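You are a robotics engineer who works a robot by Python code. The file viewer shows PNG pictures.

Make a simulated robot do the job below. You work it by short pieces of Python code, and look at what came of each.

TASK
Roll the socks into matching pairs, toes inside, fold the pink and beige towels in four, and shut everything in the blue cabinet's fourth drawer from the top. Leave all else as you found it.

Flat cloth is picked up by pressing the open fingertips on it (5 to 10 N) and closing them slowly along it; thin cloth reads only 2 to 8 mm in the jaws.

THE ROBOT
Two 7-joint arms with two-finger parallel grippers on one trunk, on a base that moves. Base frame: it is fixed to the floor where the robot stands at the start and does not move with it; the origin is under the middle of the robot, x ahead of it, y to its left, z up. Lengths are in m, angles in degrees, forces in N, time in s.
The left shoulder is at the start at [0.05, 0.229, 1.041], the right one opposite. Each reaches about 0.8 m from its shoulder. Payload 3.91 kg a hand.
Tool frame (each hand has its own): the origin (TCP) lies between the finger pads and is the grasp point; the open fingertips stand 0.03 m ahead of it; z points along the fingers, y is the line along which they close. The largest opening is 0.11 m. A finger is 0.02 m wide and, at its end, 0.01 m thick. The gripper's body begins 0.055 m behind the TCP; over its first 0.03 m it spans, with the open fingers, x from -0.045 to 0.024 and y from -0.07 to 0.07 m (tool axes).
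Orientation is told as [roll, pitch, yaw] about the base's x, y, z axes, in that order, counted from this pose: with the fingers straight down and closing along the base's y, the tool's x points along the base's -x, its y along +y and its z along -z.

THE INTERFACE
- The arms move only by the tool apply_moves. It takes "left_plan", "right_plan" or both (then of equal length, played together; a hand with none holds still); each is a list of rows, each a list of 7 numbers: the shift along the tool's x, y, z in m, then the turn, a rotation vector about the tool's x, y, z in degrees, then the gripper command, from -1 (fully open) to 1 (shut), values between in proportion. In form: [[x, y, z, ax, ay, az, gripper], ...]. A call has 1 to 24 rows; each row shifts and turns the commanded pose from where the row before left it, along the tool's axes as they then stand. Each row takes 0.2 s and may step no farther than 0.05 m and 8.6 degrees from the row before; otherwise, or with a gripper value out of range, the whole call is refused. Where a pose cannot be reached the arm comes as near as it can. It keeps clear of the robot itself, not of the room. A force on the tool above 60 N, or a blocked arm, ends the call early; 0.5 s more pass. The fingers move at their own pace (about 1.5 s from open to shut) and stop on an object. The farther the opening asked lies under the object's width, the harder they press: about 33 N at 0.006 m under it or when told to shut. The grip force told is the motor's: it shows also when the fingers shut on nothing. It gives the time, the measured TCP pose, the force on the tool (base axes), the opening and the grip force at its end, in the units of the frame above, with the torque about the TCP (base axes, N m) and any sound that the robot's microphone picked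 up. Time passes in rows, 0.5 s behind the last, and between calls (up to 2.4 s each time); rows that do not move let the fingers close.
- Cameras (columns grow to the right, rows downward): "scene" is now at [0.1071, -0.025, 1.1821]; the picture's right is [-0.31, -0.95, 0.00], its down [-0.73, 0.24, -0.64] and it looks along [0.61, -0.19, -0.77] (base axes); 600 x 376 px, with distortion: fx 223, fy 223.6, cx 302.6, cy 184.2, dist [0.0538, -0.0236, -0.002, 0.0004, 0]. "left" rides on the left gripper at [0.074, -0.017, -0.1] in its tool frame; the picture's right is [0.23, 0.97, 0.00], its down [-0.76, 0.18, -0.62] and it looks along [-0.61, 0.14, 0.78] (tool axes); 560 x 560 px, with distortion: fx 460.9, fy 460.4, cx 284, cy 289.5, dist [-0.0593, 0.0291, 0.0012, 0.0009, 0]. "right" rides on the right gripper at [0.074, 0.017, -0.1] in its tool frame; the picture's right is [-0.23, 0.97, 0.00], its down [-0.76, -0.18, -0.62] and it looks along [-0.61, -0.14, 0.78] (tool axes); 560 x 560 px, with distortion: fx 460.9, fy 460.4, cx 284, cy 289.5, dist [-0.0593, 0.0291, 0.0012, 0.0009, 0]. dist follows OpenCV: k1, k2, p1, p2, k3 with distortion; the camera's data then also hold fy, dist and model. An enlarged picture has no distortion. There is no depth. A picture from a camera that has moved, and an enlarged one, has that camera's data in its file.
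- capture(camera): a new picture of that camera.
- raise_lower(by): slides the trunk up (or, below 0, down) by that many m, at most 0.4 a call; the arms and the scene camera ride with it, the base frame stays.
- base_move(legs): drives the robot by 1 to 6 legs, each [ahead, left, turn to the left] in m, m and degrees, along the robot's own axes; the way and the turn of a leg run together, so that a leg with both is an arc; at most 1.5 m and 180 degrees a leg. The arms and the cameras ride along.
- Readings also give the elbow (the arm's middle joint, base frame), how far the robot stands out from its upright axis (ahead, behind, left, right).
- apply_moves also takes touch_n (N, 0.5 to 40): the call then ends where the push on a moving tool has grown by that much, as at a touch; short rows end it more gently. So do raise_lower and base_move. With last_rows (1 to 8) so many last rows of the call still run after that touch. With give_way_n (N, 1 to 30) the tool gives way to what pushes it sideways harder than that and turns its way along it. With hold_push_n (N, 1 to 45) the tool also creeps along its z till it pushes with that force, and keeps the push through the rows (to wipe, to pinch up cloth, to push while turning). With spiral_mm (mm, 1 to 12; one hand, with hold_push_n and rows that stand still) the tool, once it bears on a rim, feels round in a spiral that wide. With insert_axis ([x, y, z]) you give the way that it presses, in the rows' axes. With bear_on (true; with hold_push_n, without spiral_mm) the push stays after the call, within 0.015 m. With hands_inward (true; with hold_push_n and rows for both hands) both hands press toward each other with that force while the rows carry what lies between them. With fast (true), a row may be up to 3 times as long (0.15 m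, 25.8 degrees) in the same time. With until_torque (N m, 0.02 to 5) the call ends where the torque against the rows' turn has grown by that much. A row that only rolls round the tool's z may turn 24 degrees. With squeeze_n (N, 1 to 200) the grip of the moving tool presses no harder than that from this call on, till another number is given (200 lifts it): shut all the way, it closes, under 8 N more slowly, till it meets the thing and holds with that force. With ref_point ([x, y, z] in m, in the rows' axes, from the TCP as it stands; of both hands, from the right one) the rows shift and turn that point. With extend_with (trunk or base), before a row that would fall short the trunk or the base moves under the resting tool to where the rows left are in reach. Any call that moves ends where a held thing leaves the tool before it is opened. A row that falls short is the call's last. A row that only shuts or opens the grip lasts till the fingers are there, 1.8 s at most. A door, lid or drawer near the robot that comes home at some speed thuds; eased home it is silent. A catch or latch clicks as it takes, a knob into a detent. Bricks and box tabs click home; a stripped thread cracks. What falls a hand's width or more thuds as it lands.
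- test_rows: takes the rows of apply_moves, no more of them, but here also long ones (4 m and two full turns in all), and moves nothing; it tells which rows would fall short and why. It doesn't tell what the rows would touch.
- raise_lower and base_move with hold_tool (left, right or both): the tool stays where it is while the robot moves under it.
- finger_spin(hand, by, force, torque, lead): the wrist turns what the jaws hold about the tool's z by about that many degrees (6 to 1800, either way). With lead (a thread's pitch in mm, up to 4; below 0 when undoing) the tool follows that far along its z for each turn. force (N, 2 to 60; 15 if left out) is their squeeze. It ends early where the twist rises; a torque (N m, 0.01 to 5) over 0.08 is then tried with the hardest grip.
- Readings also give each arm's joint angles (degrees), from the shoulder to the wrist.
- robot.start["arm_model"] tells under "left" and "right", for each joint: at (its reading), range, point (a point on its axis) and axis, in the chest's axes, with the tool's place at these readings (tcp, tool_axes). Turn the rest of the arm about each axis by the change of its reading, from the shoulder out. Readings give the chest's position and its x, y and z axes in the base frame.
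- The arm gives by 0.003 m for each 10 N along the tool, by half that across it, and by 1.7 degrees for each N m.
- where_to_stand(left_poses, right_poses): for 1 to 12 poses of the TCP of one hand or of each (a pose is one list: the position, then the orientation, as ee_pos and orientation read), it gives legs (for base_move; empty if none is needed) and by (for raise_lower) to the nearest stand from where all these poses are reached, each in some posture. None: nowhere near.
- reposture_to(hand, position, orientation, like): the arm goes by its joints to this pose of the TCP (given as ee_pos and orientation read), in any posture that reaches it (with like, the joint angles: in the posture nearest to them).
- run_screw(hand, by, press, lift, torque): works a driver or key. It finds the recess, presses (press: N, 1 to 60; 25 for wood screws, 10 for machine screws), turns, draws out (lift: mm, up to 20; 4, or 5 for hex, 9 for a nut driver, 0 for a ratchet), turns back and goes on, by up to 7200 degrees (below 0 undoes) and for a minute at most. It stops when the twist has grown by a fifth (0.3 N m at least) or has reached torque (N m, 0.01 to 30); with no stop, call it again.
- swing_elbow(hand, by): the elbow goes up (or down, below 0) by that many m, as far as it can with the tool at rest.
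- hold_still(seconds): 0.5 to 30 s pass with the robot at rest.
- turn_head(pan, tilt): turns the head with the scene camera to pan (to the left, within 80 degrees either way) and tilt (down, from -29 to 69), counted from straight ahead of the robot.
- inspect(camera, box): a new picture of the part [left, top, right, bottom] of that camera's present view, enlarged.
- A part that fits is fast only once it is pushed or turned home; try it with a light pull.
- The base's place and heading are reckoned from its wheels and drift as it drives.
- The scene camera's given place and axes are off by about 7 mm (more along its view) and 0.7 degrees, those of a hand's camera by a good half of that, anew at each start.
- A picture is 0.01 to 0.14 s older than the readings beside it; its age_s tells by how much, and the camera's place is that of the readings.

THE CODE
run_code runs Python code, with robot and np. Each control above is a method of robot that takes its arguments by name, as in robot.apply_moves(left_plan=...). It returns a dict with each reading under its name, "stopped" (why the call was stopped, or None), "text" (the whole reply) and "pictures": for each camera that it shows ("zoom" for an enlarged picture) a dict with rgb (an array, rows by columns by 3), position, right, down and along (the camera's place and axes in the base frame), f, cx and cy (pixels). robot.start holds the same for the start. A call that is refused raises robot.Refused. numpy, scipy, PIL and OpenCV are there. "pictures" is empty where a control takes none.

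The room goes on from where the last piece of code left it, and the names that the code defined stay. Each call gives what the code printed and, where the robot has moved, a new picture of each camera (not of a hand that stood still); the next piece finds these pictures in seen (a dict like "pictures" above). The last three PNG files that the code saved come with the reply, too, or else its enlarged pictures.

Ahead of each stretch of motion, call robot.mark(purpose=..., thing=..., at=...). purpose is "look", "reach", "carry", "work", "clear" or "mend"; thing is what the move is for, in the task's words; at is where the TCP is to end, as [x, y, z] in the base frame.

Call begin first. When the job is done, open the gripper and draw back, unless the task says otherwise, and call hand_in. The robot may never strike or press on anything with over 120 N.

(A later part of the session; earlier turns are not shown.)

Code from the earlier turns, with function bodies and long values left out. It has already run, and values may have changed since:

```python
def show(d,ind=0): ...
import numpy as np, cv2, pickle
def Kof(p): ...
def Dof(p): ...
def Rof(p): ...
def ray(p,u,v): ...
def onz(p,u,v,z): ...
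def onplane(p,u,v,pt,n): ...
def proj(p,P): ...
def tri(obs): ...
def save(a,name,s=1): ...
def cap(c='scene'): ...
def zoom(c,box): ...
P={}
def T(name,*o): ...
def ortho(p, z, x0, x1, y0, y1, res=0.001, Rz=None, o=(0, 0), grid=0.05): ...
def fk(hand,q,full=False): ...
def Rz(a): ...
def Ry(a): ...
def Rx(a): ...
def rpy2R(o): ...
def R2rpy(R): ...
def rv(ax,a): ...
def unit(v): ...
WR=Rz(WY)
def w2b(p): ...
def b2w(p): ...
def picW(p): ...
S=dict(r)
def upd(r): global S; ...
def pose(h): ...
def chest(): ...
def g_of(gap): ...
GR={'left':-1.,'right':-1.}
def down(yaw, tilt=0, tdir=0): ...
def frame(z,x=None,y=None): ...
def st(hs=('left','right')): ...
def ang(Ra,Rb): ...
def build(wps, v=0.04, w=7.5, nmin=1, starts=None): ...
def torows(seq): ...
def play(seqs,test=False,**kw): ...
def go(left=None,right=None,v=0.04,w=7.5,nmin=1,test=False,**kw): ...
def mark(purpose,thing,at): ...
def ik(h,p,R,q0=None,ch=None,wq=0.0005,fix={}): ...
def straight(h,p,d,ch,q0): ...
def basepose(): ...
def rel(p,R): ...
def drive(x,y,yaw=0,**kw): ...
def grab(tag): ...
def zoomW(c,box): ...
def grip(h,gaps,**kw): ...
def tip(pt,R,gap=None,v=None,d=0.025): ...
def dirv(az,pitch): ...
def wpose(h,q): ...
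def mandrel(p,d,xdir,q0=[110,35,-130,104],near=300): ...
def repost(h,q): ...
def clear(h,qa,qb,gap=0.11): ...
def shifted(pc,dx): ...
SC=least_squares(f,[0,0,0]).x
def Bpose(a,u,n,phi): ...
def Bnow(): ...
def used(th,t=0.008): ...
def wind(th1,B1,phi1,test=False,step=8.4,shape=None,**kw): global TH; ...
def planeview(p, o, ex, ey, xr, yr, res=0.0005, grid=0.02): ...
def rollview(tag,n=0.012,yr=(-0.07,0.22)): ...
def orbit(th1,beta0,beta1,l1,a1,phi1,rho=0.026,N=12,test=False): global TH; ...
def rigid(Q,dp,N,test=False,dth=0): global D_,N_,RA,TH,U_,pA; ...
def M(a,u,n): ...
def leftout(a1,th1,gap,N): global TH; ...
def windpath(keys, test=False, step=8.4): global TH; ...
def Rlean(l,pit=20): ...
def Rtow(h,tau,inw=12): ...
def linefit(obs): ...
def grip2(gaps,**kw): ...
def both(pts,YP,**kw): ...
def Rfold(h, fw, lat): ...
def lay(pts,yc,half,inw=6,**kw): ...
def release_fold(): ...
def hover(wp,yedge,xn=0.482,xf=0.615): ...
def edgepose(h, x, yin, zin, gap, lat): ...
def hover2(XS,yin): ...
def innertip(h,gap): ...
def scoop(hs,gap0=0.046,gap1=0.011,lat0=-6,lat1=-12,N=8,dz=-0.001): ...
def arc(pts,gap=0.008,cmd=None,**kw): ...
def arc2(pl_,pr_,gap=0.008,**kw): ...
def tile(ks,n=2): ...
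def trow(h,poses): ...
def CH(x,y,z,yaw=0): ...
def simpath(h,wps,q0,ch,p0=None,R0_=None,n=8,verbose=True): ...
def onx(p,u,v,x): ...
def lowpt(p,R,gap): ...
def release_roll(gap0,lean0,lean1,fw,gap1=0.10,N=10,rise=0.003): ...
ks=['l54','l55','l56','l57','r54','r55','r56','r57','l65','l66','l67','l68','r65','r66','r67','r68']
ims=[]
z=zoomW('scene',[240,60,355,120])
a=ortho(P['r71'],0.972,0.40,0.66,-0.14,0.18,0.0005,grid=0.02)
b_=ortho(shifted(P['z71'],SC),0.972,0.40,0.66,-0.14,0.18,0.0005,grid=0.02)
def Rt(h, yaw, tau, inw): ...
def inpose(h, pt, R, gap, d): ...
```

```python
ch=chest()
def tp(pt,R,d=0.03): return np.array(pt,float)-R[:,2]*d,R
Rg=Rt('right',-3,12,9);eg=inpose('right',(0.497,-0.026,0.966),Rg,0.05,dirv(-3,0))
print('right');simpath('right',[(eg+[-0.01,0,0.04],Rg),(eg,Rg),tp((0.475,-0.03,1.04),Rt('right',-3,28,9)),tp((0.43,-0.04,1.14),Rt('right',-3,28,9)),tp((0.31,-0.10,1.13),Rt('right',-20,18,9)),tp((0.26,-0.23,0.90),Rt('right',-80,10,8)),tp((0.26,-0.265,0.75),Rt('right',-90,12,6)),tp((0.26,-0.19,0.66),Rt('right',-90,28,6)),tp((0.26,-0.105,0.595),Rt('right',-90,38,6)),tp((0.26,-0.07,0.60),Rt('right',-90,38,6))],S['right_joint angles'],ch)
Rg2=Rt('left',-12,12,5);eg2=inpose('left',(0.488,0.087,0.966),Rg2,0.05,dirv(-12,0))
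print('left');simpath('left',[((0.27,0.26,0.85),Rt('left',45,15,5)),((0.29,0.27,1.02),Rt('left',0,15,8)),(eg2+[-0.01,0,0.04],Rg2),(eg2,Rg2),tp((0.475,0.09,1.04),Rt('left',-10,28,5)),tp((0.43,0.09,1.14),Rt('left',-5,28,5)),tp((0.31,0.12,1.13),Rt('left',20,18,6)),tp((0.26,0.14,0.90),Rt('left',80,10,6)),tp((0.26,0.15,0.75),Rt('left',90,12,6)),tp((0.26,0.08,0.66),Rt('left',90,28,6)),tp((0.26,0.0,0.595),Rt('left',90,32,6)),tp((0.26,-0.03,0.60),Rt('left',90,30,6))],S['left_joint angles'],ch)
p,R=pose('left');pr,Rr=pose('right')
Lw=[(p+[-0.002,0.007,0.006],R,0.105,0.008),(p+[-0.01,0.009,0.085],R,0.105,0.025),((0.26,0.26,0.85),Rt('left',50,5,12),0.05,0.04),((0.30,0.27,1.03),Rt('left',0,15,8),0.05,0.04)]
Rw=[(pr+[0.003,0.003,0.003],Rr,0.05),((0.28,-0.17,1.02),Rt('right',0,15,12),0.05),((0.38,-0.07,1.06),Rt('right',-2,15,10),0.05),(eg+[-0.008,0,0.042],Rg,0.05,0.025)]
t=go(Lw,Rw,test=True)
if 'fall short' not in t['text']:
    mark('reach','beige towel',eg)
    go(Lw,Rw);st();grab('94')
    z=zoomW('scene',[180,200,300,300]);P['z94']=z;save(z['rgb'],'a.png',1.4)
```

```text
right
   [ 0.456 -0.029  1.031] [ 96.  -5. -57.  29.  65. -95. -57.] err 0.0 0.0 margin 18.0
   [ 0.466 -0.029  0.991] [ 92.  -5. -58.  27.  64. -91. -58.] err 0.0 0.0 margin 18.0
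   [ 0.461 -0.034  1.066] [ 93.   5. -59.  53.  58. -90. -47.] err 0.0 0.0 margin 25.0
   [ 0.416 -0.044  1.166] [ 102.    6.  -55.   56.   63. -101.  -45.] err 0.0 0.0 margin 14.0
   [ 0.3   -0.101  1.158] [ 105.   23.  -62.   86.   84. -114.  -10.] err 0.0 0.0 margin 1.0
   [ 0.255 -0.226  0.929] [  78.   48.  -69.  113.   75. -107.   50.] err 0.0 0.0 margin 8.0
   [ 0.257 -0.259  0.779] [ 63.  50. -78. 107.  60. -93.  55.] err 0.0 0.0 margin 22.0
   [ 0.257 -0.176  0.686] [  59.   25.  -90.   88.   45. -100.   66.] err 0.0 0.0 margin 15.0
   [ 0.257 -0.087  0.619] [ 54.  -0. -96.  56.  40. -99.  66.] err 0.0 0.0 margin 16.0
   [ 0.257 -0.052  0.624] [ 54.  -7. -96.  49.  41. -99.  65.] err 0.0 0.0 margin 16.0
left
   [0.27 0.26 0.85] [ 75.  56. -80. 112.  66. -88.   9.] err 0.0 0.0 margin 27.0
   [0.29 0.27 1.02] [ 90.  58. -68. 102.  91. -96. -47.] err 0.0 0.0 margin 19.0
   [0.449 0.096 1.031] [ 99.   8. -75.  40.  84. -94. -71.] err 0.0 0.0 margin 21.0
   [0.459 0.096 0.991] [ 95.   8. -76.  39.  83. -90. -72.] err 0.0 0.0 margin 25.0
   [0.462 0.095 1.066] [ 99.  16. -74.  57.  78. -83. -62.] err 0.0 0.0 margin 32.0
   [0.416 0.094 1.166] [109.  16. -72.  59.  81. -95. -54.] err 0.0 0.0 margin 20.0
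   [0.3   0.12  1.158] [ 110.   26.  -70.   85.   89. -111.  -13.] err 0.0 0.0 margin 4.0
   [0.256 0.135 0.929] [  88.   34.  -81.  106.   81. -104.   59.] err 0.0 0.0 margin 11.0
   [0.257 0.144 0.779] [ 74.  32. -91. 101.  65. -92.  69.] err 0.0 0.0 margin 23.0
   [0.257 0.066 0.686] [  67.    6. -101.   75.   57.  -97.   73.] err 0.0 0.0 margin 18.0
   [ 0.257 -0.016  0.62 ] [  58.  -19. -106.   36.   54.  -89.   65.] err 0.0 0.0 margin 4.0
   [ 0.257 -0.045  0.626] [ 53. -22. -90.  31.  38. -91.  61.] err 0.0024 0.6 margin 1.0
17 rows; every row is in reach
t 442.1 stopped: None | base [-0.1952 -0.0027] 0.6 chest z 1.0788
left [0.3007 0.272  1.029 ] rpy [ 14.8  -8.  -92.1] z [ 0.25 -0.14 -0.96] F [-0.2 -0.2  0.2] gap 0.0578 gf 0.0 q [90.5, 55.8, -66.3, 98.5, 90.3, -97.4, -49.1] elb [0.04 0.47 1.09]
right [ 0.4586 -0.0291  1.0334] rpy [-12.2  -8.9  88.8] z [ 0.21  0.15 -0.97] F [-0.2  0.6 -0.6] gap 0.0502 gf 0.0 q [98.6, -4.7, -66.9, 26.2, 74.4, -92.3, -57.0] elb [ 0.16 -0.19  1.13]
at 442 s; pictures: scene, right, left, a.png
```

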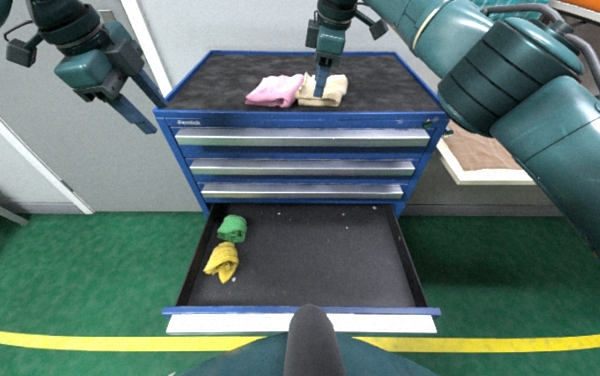

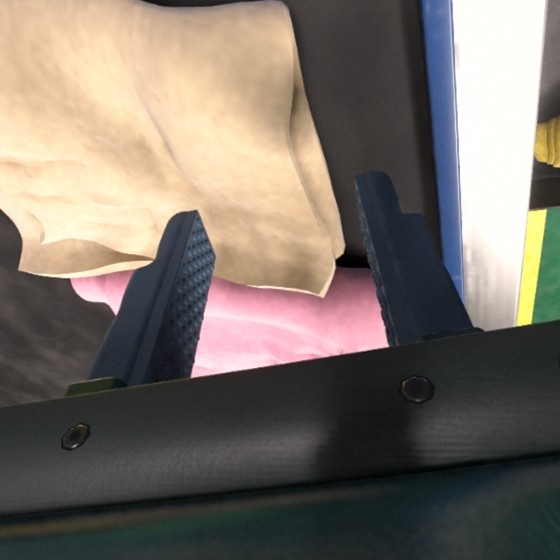

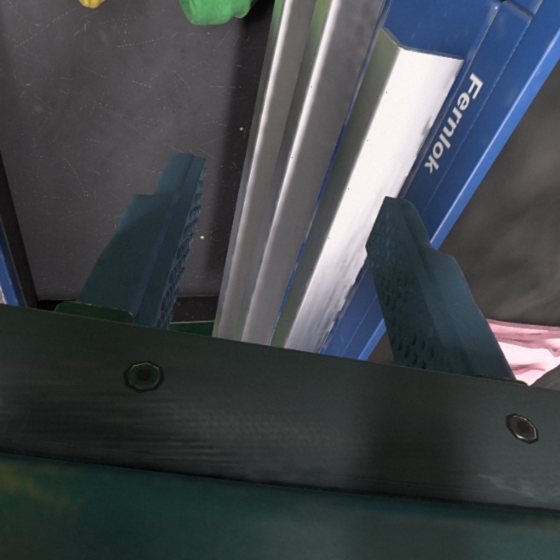

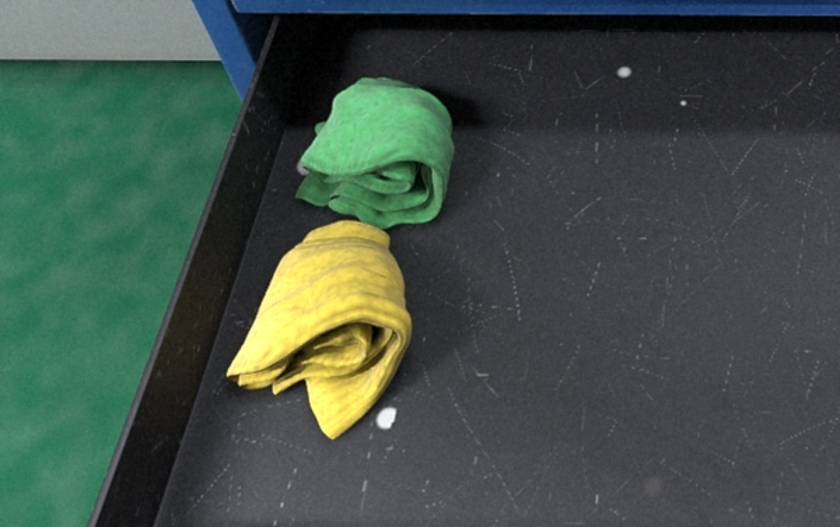

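```python
pc=P['r94']
for uv,z_ in(((289,8),0.965),((302,80),0.962),((322,150),0.962),((344,250),0.963),((291,140),0.975),((312,215),0.975),((334,270),0.975),((325,295),0.98),((418,0),0.957),((440,250),0.957)): print(uv,onz(pc,*uv,z_))
p,R=pose('right');print(np.round(proj(pc,[p+R@np.array([0.01,s*0.025,0.03]) for s in(1,-1)])))
z=zoomW('scene',[280,50,360,115]);save(z['rgb'],'a.png',1.4)
```

```text
(289, 8) [ 0.4557 -0.075   0.965 ]
(302, 80) [ 0.4582 -0.0514  0.962 ]
(322, 150) [ 0.4575 -0.0234  0.962 ]
(344, 250) [0.4589 0.0291 0.963 ]
(291, 140) [ 0.4639 -0.0371  0.975 ]
(312, 215) [ 0.4647 -0.003   0.975 ]
(334, 270) [0.4624 0.0294 0.975 ]
(325, 295) [0.4684 0.0403 0.98  ]
(418, 0) [ 0.4188 -0.0662  0.957 ]
(440, 250) [0.4169 0.0397 0.957 ]
[[356. 179.]
 [200. 212.]]
at 442 s; pictures: a.png
```

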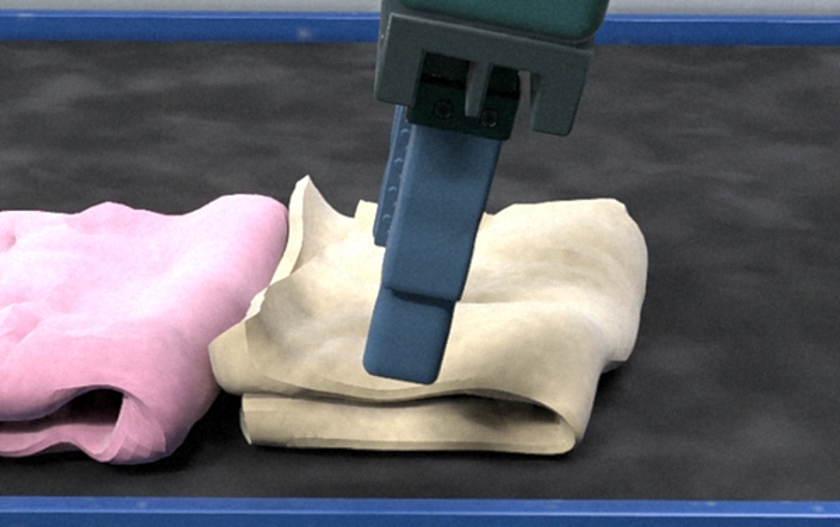

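```python
TW={'right':dict(yaw=-2,inw=12),'left':dict(yaw=-12,inw=5)}
Rg=Rt('right',-2,11,12);eg=inpose('right',(0.5045,-0.030,0.971),Rg,0.054,dirv(-2,0))
go(right=[(eg+[-0.001,0,0.018],Rg,0.054,0.015),(eg,Rg,0.054,0.008)])
r=upd(robot.apply_moves(right_plan=[[0,0,0,0,0,0,GR['right']]]*6,hold_push_n=5));st(['right']);grab('95')
def padpt(h,gap,d):
    p,R=pose(h);yl=R[:,1]*np.sign(R[:,1]@np.array(d));return p+0.03*R[:,2]+gap/2*yl-np.array([0,0,0.01*abs(R[2,0])])
print(padpt('right',0.054,dirv(-2,0)),padpt('right',0.054,dirv(178,0)))
z=zoomW('scene',[280,50,360,115]);save(z['rgb'],'a.png',1.4)
```

```text
t 444.8 stopped: None | base [-0.1952 -0.0027] 0.6 chest z 1.0788
right [ 0.472  -0.035   0.9998] rpy [-11.5 -11.6  90.5] z [ 0.2   0.2  -0.96] F [-0.6  0.3  6. ] gap 0.054 gf 0.1 q [96.0, -6.2, -65.3, 19.2, 74.6, -88.1, -63.8] elb [ 0.16 -0.18  1.12]
[ 0.5043 -0.0299  0.9743] [ 0.4514 -0.0282  0.9637]
at 445 s; pictures: scene, right, left, a.png
```

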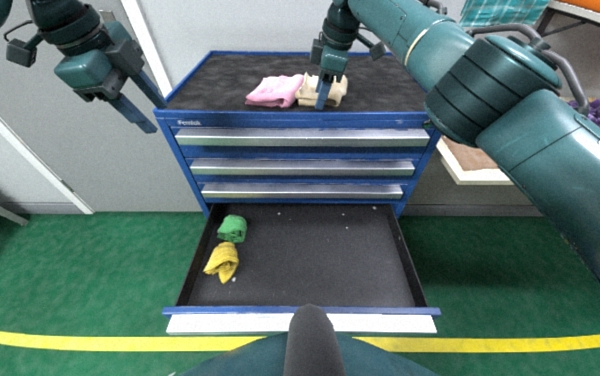

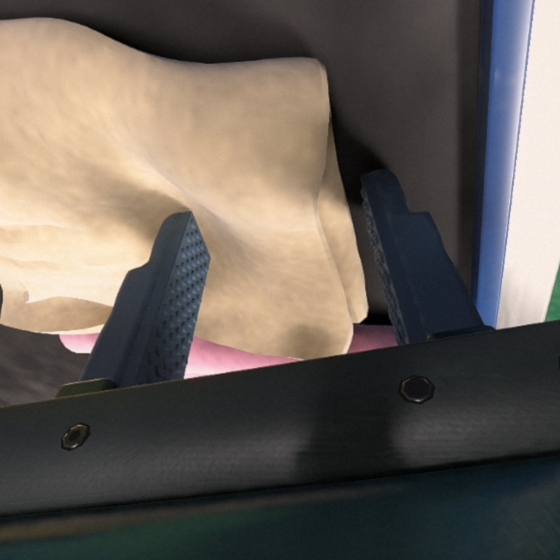

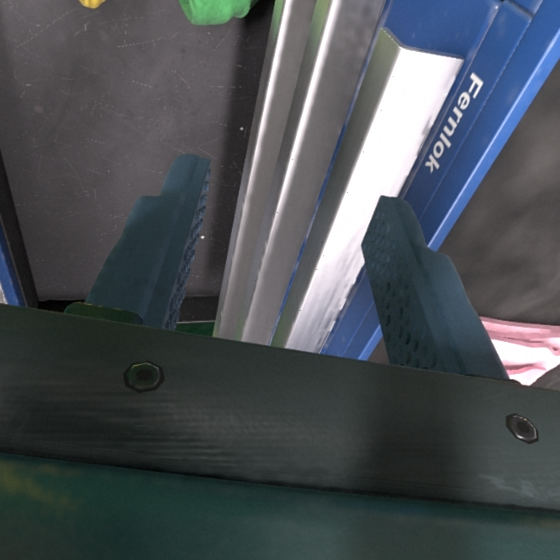

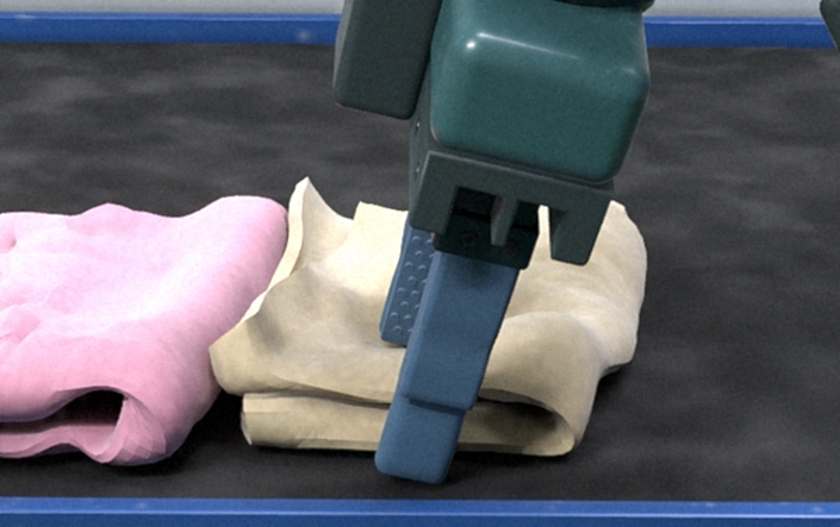

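```python
print(WR.T@np.array(S['right_ft_torque']),WR.T@np.array(S['left_ft_torque']))
z=zoomW('right',[280,110,440,330]);save(z['rgb'],'a.png',1.2)
```

```text
[-0.1092 -0.0705 -0.02  ] [ 0.025 -0.026  0.   ]
at 445 s; pictures: a.png
```

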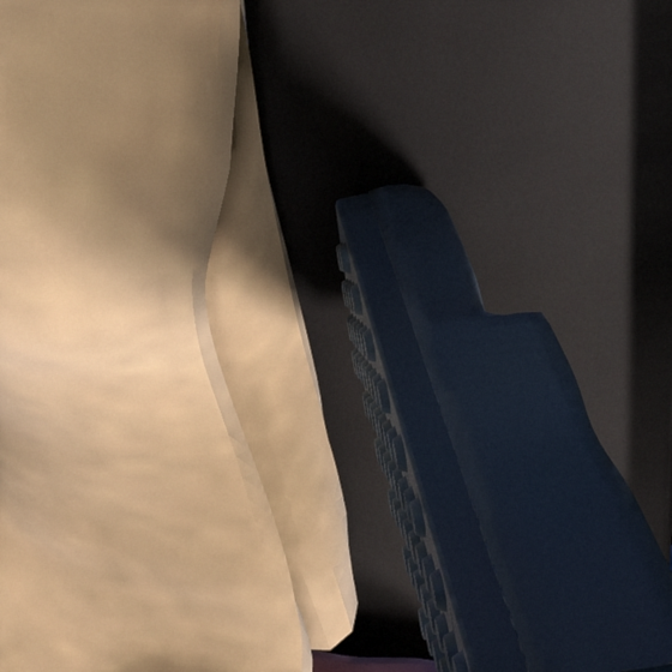

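```python
def scoop2(h,yaw,inw,gap0,l0,l1,gap1=0.013,N=8,dz=0.0):
    d=dirv(yaw,0);t0=padpt(h,gap0,d);p,R=pose(h);s=[(p,R,GR[h])]
    for i in range(1,N+1):
        f=i/N;gp=gap0+(gap1-gap0)*f;Ri=Rt(h,yaw,l0+(l1-l0)*f**2,inw)
        s.append((inpose(h,t0+[0,0,dz*f],Ri,gp,d),Ri,g_of(max(0.014,gp-0.002)) if i<N else g_of(0.004)))
    s.append(s[-1]);s.append(s[-1])
    return play({h:s})
scoop2('right',-2,12,0.054,11.3,24,dz=0.0005);st(['right']);grab('96')
z=zoomW('scene',[280,50,360,115]);save(z['rgb'],'a.png',1.4)
```

```text
t 447.0 stopped: None | base [-0.1952 -0.0027] 0.6 chest z 1.0788
right [ 0.4854 -0.0354  1.0007] rpy [-24.2 -11.3  93. ] z [ 0.4   0.2  -0.89] F [-2.   1.   4.7] gap 0.0148 gf 31.1 q [91.1, 3.9, -67.2, 42.7, 68.6, -80.0, -53.5] elb [ 0.17 -0.23  1.09]
at 447 s; pictures: scene, right, a.png
```

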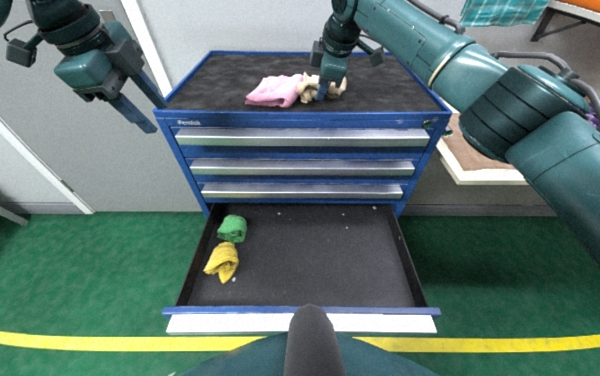

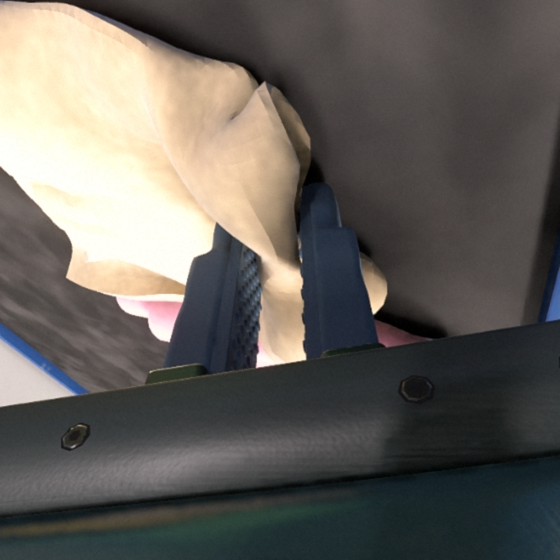

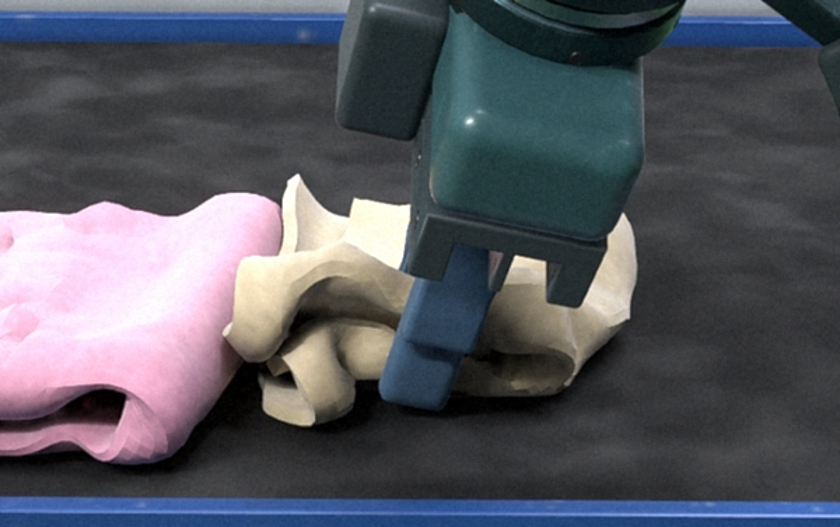

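```python
mark('carry','beige towel',(0.257,-0.09,0.62))
Rw=[tip((0.497,-0.033,1.0),Rt('right',-2,26,11),None,0.012,0.03),tip((0.492,-0.04,1.05),Rt('right',-2,28,10),None,0.016,0.03)]
go(right=Rw);st(['right']);grab('97')
z=zoomW('scene',[270,20,380,115]);save(z['rgb'],'a.png',1.6)
```

```text
t 448.6 stopped: None | base [-0.1952 -0.0027] 0.6 chest z 1.0788
right [ 0.4788 -0.0443  1.0731] rpy [-28.3  -8.6  92.6] z [ 0.47  0.15 -0.87] F [-0.4  0.7 -1.2] gap 0.0133 gf 27.0 q [97.5, 4.7, -66.0, 45.2, 66.8, -85.1, -51.9] elb [ 0.16 -0.24  1.13]
at 449 s; pictures: scene, right, a.png
```

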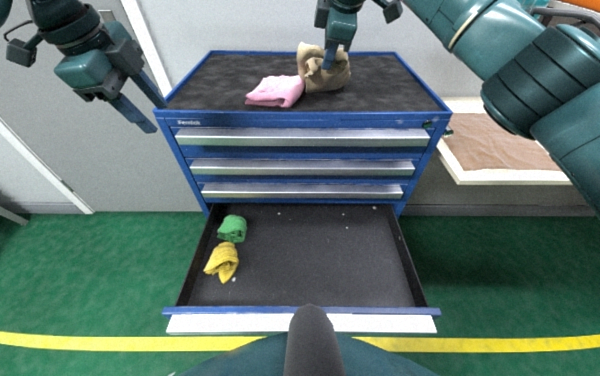

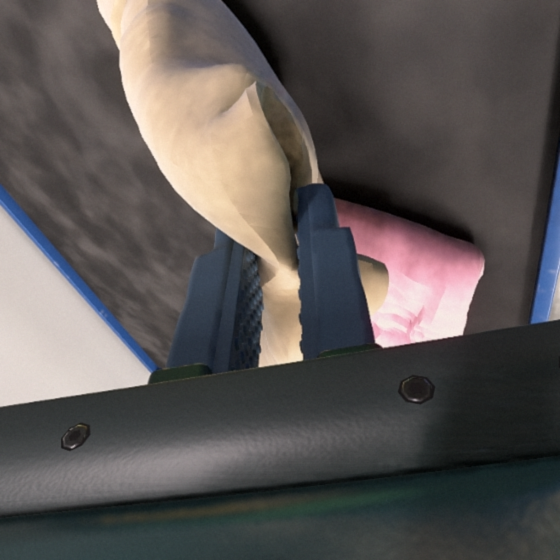

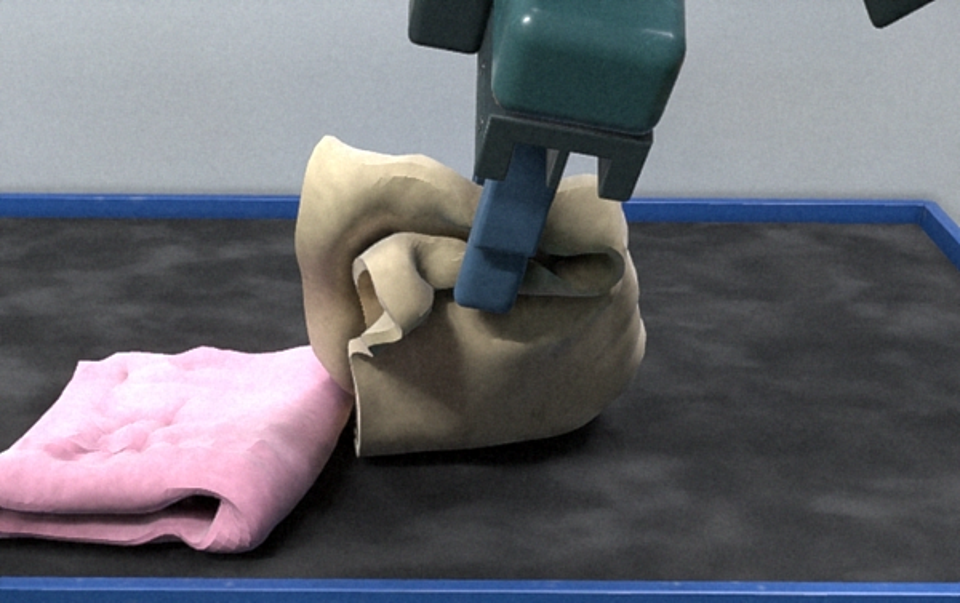

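```python
def tw(pt,h,yaw,tau,inw,v): return tip(pt,Rt(h,yaw,tau,inw),None,v,0.03)
Rw=[tw((0.465,-0.05,1.10),'right',-2,28,9,0.02),tw((0.42,-0.06,1.14),'right',-4,28,9,0.022),tw((0.31,-0.11,1.125),'right',-22,22,9,0.028),tw((0.265,-0.19,0.96),'right',-70,12,9,0.03),tw((0.26,-0.235,0.83),'right',-90,10,6,0.03),tw((0.26,-0.245,0.775),'right',-90,10,6,0.015)]
t=go(right=Rw,test=True)
if 'fall short' not in t['text']:
    go(right=Rw,w=6);st(['right']);grab('98')
    z=zoomW('scene',[320,150,460,290]);P['z98']=z;save(z['rgb'],'a.png',1.6)
```

```text
25 rows; every row is in reach
t 455.0 stopped: None | base [-0.1952 -0.0027] 0.6 chest z 1.0782
right [ 0.2572 -0.2402  0.8035] rpy [-10.1  -6.1   1. ] z [ 0.11 -0.17 -0.98] F [-0.   0.1  0. ] gap 0.0103 gf 32.6 q [89.1, 48.5, -105.4, 108.2, 73.9, -81.0, 63.0] elb [ 0.08 -0.45  1.07]
at 456 s; pictures: scene, right, a.png
```

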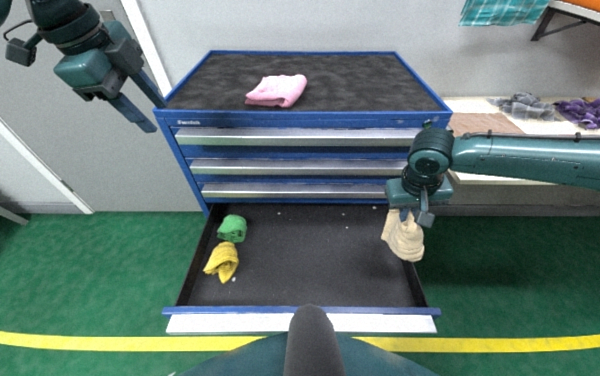

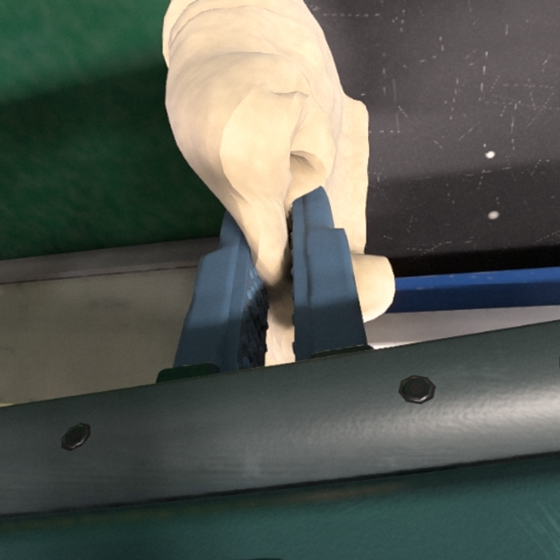

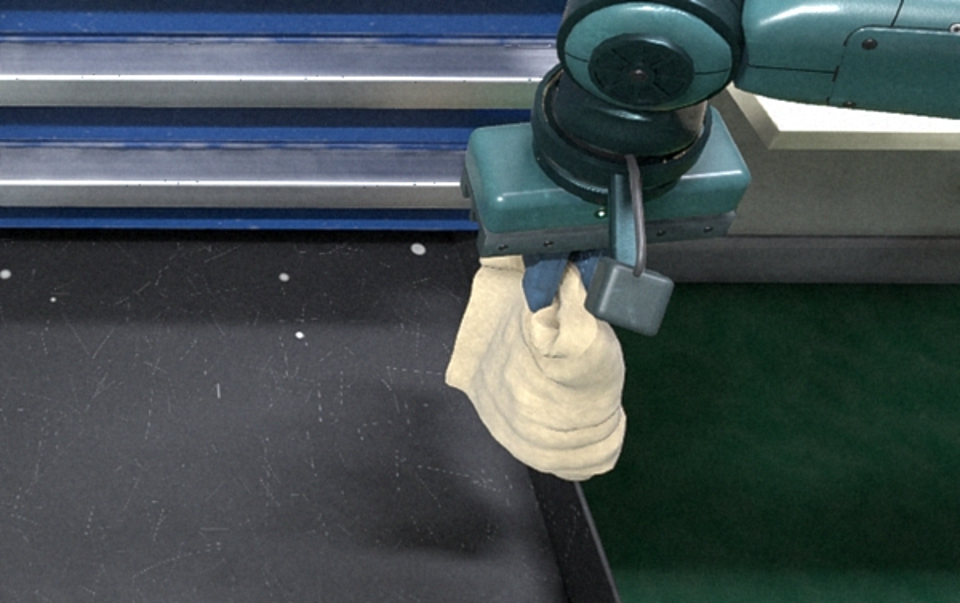

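```python
zs=shifted(P['z98'],SC)
for uv in((575,478),(622,440),(447,380),(500,440)):
    print(uv,[np.round(onz(zs,uv[0]/1.6,uv[1]/1.6,z_),3).tolist() for z_ in(0.62,0.65,0.68)])
T('far corner',(zs,447/1.6,380/1.6),(P['r98'],364,102))
p,R=pose('right');print(proj(zs,[p+R@np.array([0.01,0.012,0.03])])*1.6, proj(P['l98'],[[0.26,-0.245,0.65]]))
print('wall',onz(zs,580/1.6,490/1.6,0.635),onz(zs,530/1.6,490/1.6,0.574))
z=zoomW('left',[60,200,360,400]);save(z['rgb'],'a.png',1.4)
```

```text
(575, 478) [[0.224, -0.297, 0.62], [0.209, -0.281, 0.65], [0.194, -0.266, 0.68]]
(622, 440) [[0.251, -0.336, 0.62], [0.234, -0.319, 0.65], [0.218, -0.302, 0.68]]
(447, 380) [[0.295, -0.232, 0.62], [0.276, -0.22, 0.65], [0.258, -0.208, 0.68]]
(500, 440) [[0.25, -0.256, 0.62], [0.234, -0.243, 0.65], [0.217, -0.23, 0.68]]
far corner [ 0.2872 -0.2269  0.6323] [0.0001 0.0001]
[[538.0476 302.4212]] [[131.8595 325.879 ]]
wall [ 0.2087 -0.2895  0.635 ] [ 0.2379 -0.2862  0.574 ]
at 457 s; pictures: a.png
```

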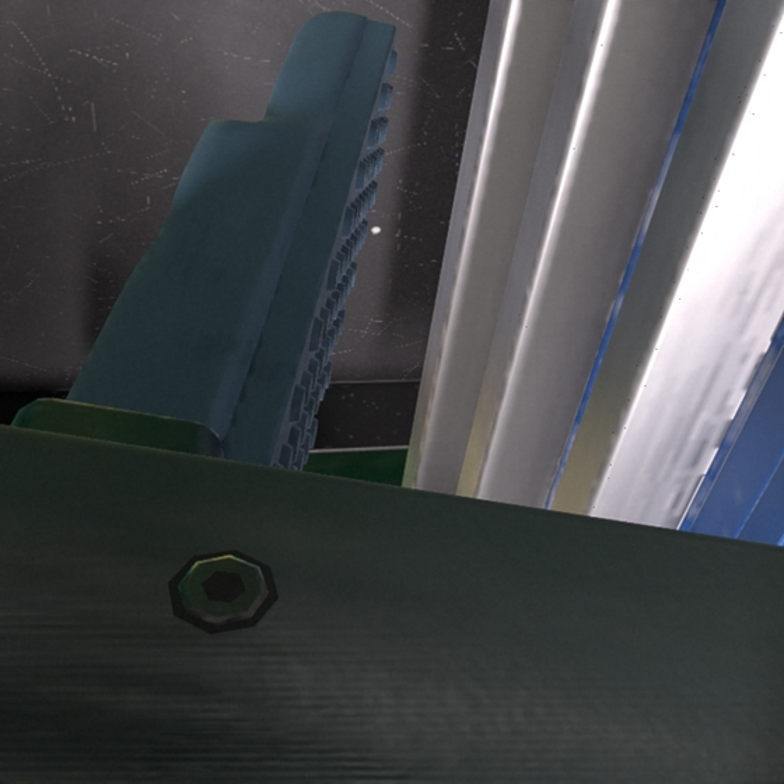

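```python
Rw=[tw((0.26,-0.222,0.768),'right',-90,10,6,0.012),tw((0.26,-0.213,0.742),'right',-90,13,6,0.012),tw((0.26,-0.185,0.712),'right',-90,20,6,0.014),tw((0.26,-0.145,0.668),'right',-90,28,6,0.016)]
go(right=Rw,w=6);st(['right']);grab('99')
z=zoomW('scene',[320,180,440,300]);P['z99']=z;save(z['rgb'],'a.png',1.6)
```

```text
t 459.7 stopped: None | base [-0.1952 -0.0027] 0.6 chest z 1.0792
right [ 0.2562 -0.1312  0.695 ] rpy [-28.   -5.2   2.7] z [ 0.1  -0.47 -0.88] F [0.3 0.1 0.8] gap 0.0103 gf 33.2 q [77.2, 15.1, -113.7, 84.9, 66.4, -88.5, 77.7] elb [ 0.15 -0.29  1.  ]
at 460 s; pictures: scene, right, a.png
```

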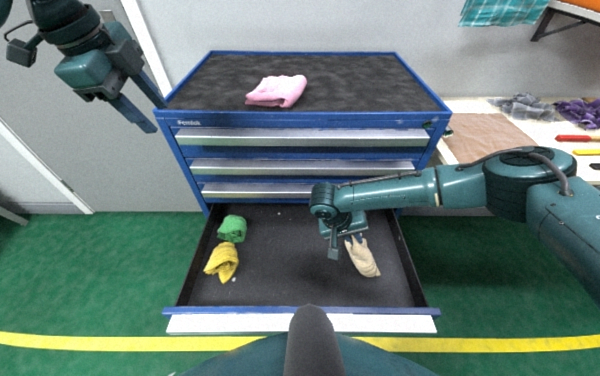

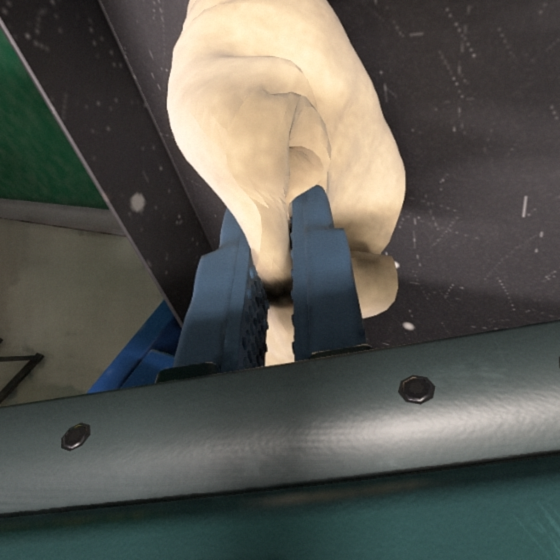

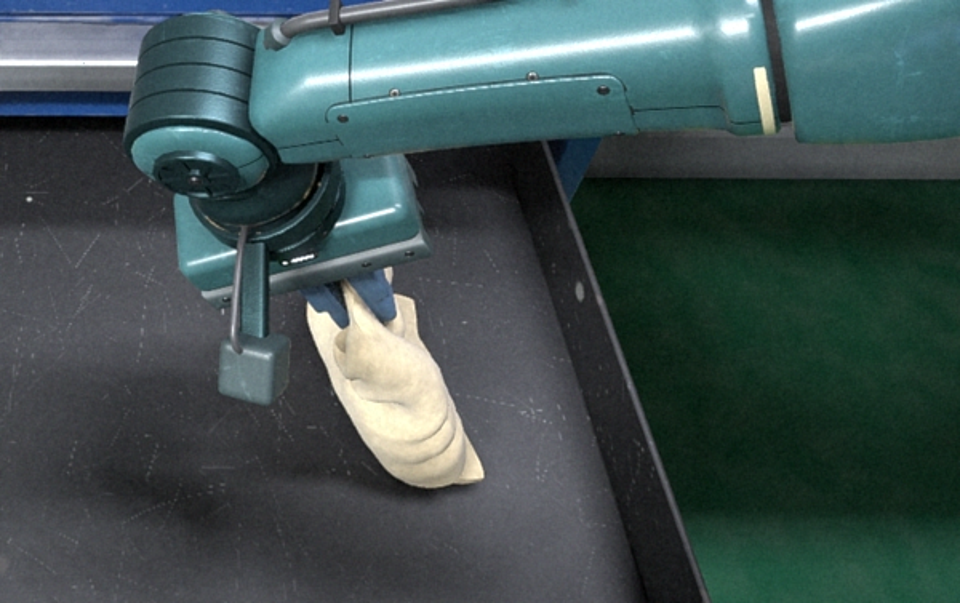

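```python
zs=shifted(P['z99'],SC)
for uv in((483,477),(430,487),(385,465),(413,298),(345,400),(308,312)):
    print(uv,[np.round(onz(zs,uv[0]/1.6,uv[1]/1.6,z_),3).tolist() for z_ in(0.574,0.60,0.63,0.66)])
for uv in((405,180),(385,250),(330,0),(190,0),(168,90),(396,280)):
    print('r',uv,[np.round(onz(P['r99'],*uv,z_),3).tolist() for z_ in(0.576,0.60,0.63,0.66)])
z=zoomW('scene',[335,228,391,284]);save(z['rgb'],'a.png',2)
z=zoomW('right',[140,0,440,340]);save(z['rgb'],'b.png',1.5)
```

```text
(483, 477) [[0.205, -0.218, 0.574], [0.194, -0.21, 0.6], [0.181, -0.199, 0.63], [0.168, -0.189, 0.66]]
(430, 487) [[0.199, -0.187, 0.574], [0.188, -0.18, 0.6], [0.175, -0.171, 0.63], [0.163, -0.162, 0.66]]
(385, 465) [[0.211, -0.164, 0.574], [0.2, -0.158, 0.6], [0.186, -0.15, 0.63], [0.173, -0.142, 0.66]]
(413, 298) [[0.319, -0.201, 0.574], [0.303, -0.193, 0.6], [0.285, -0.183, 0.63], [0.267, -0.174, 0.66]]
(345, 400) [[0.25, -0.147, 0.574], [0.237, -0.141, 0.6], [0.222, -0.135, 0.63], [0.207, -0.128, 0.66]]
(308, 312) [[0.309, -0.133, 0.574], [0.293, -0.127, 0.6], [0.275, -0.121, 0.63], [0.257, -0.115, 0.66]]
r (405, 180) [[0.303, -0.135, 0.576], [0.287, -0.127, 0.6], [0.267, -0.117, 0.63], [0.246, -0.108, 0.66]]
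r (385, 250) [[0.352, -0.149, 0.576], [0.33, -0.139, 0.6], [0.302, -0.127, 0.63], [0.273, -0.116, 0.66]]
r (330, 0) [[0.22, -0.16, 0.576], [0.214, -0.149, 0.6], [0.207, -0.136, 0.63], [0.199, -0.122, 0.66]]
r (190, 0) [[0.212, -0.229, 0.576], [0.207, -0.209, 0.6], [0.201, -0.185, 0.63], [0.195, -0.161, 0.66]]
r (168, 90) [[0.253, -0.264, 0.576], [0.243, -0.24, 0.6], [0.231, -0.21, 0.63], [0.218, -0.18, 0.66]]
r (396, 280) [[0.376, -0.144, 0.576], [0.35, -0.135, 0.6], [0.318, -0.124, 0.63], [0.287, -0.113, 0.66]]
at 460 s; pictures: a.png, b.png
```

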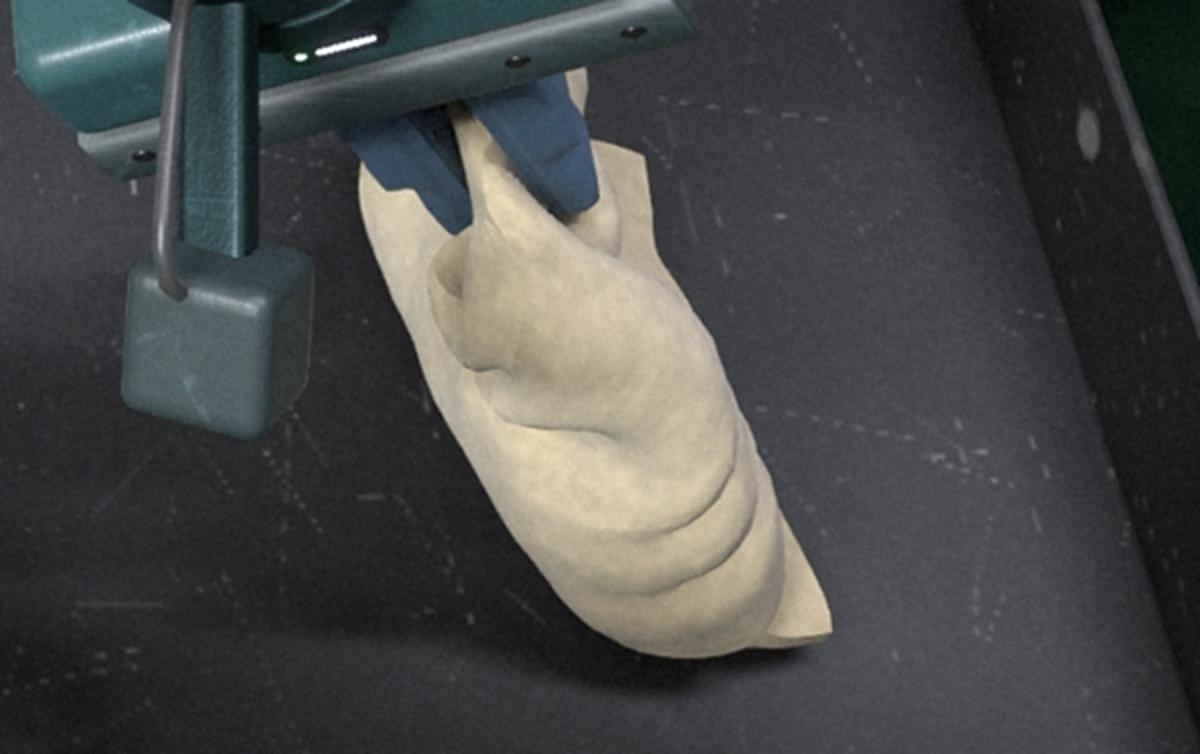

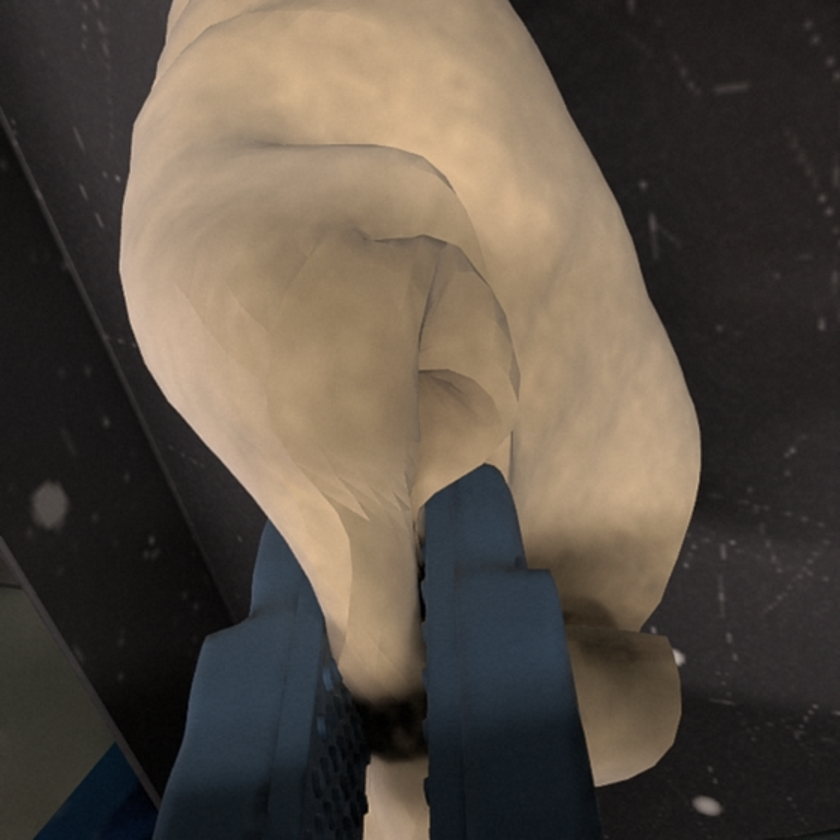

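```python
Rw=[tw((0.26,-0.108,0.645),'right',-90,33,6,0.012),tw((0.26,-0.075,0.618),'right',-90,38,6,0.012),tw((0.26,-0.060,0.604),'right',-90,40,6,0.008)]
t=go(right=Rw,test=True)
if 'fall short' not in t['text']:
    go(right=Rw,w=6);st(['right']);grab('100')
    z=zoomW('scene',[305,215,395,290]);P['z100']=z;save(z['rgb'],'a.png',1.8)
```

```text
11 rows; every row is in reach
t 462.4 stopped: None | base [-0.1952 -0.0027] 0.6 chest z 1.0792
right [ 0.2566 -0.041   0.6265] rpy [-40.4  -4.7   4. ] z [ 0.11 -0.64 -0.76] F [ 0.7 -0.4  1.3] gap 0.0099 gf 33.4 q [62.7, -13.7, -117.8, 43.7, 63.7, -92.6, 69.7] elb [ 0.12 -0.14  0.94]
at 462 s; pictures: scene, right, a.png
```

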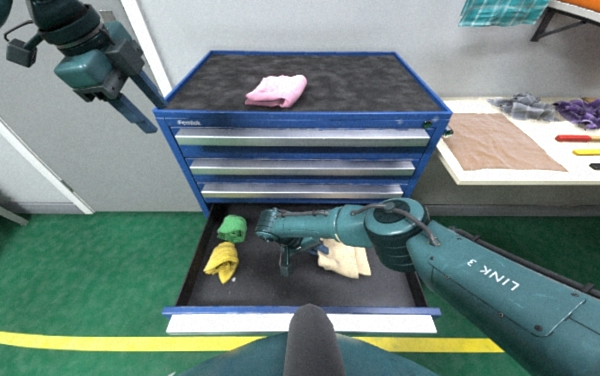

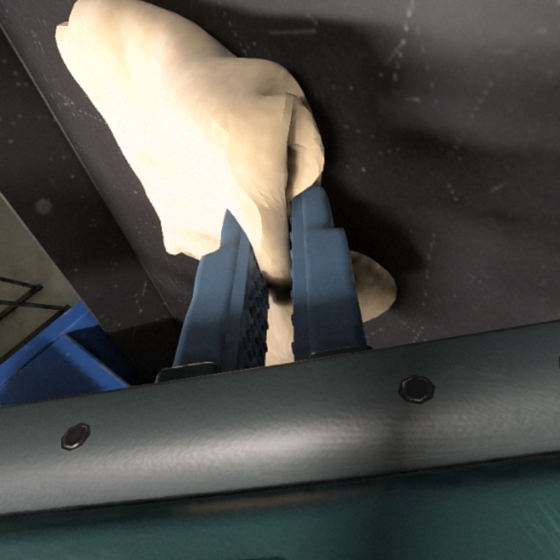

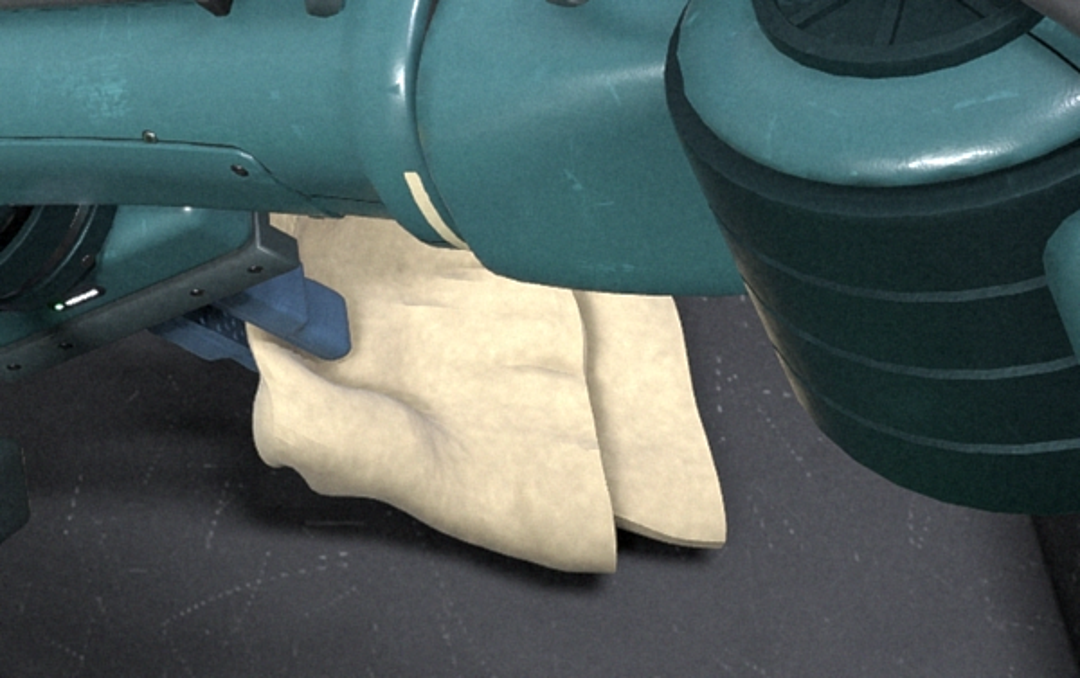

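```python
mark('clear','beige towel',(0.25,-0.01,0.68))
def tg(pt,h,yaw,tau,inw,g,v): return tip(pt,Rt(h,yaw,tau,inw),g,v,0.03)
Rw=[tg((0.26,-0.057,0.607),'right',-90,40,6,0.034,0.0015),tg((0.26,-0.035,0.61),'right',-90,35,6,0.034,0.008),tg((0.258,-0.012,0.625),'right',-90,28,6,0.034,0.012),tg((0.25,-0.01,0.68),'right',-90,20,6,0.034,0.02)]
t=go(right=Rw,test=True)
if 'fall short' not in t['text']:
    go(right=Rw,w=6);st(['right']);grab('101')
    z=zoomW('scene',[305,215,395,290]);P['z101']=z;save(z['rgb'],'a.png',1.8)
```

```text
11 rows; every row is in reach
t 465.1 stopped: None | base [-0.1952 -0.0027] 0.6 chest z 1.0797
right [0.2468 0.     0.7084] rpy [-20.   -5.7   2.1] z [ 0.11 -0.34 -0.94] F [0.3 0.2 0.7] gap 0.0338 gf 0.1 q [74.9, -0.8, -107.3, 73.5, 70.0, -88.2, 80.0] elb [ 0.15 -0.21  0.99]
at 465 s; pictures: scene, right, a.png
```

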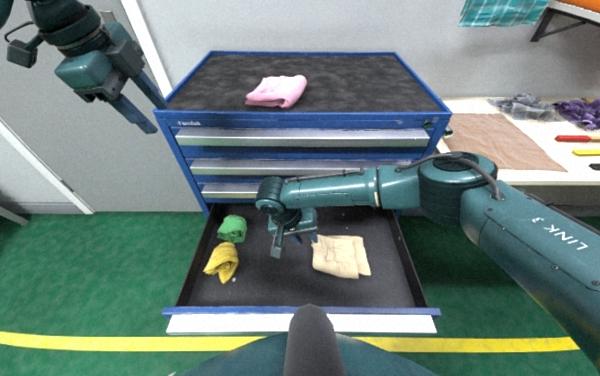

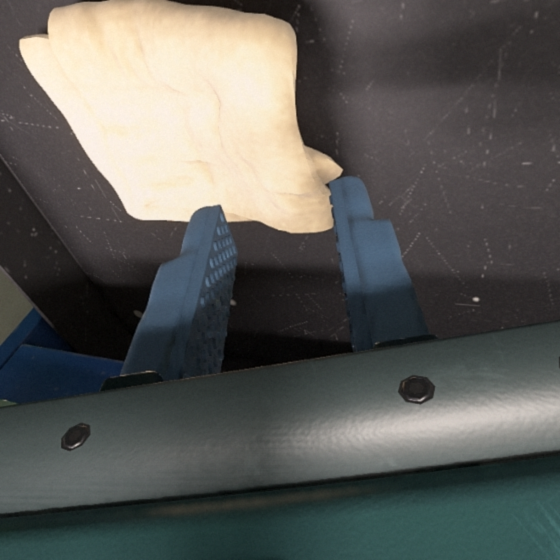

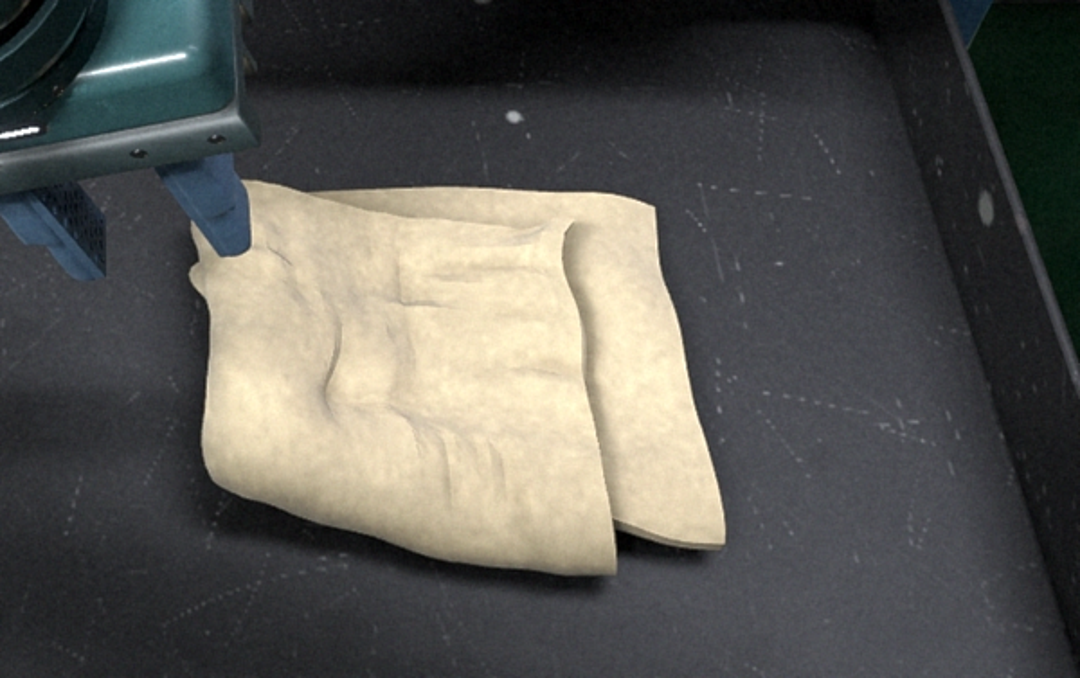

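```python
zs=shifted(P['z101'],SC)
a=ortho(zs,0.585,0.17,0.37,-0.25,0.02,0.0005,grid=0.02);b_=ortho(P['r101'],0.587,0.17,0.37,-0.25,0.02,0.0005,grid=0.02)
save(np.hstack([a,b_]),'a.png',1.4)
z=zoomW('right',[200,0,400,250]);save(z['rgb'],'b.png',1.5)
T('near-left corner',(zs,212/1.8,478/1.8),(P['r101'],291,25))
T('bottom half tip',(zs,189/1.8,272/1.8),(P['r101'],341,171))
T('hem near outer',(zs,615/1.8,572/1.8),(P['r101'],50,10))
T('hem near inner',(zs,724/1.8,545/1.8),(P['r101'],20,41))
T('hem far',(zs,655/1.8,208/1.8),(P['r101'],133,217))
```

```text
near-left corner [ 0.2168 -0.03    0.5888] [0.0002 0.0002]
bottom half tip [ 0.2981 -0.0243  0.5733] [0.0007 0.0007]
hem near outer [ 0.1911 -0.1526  0.5866] [0.0016 0.0016]
hem near inner [ 0.2024 -0.189   0.5812] [0.0019 0.0019]
hem far [ 0.3316 -0.1916  0.569 ] [0.0038 0.0038]
at 465 s; pictures: a.png, b.png
```

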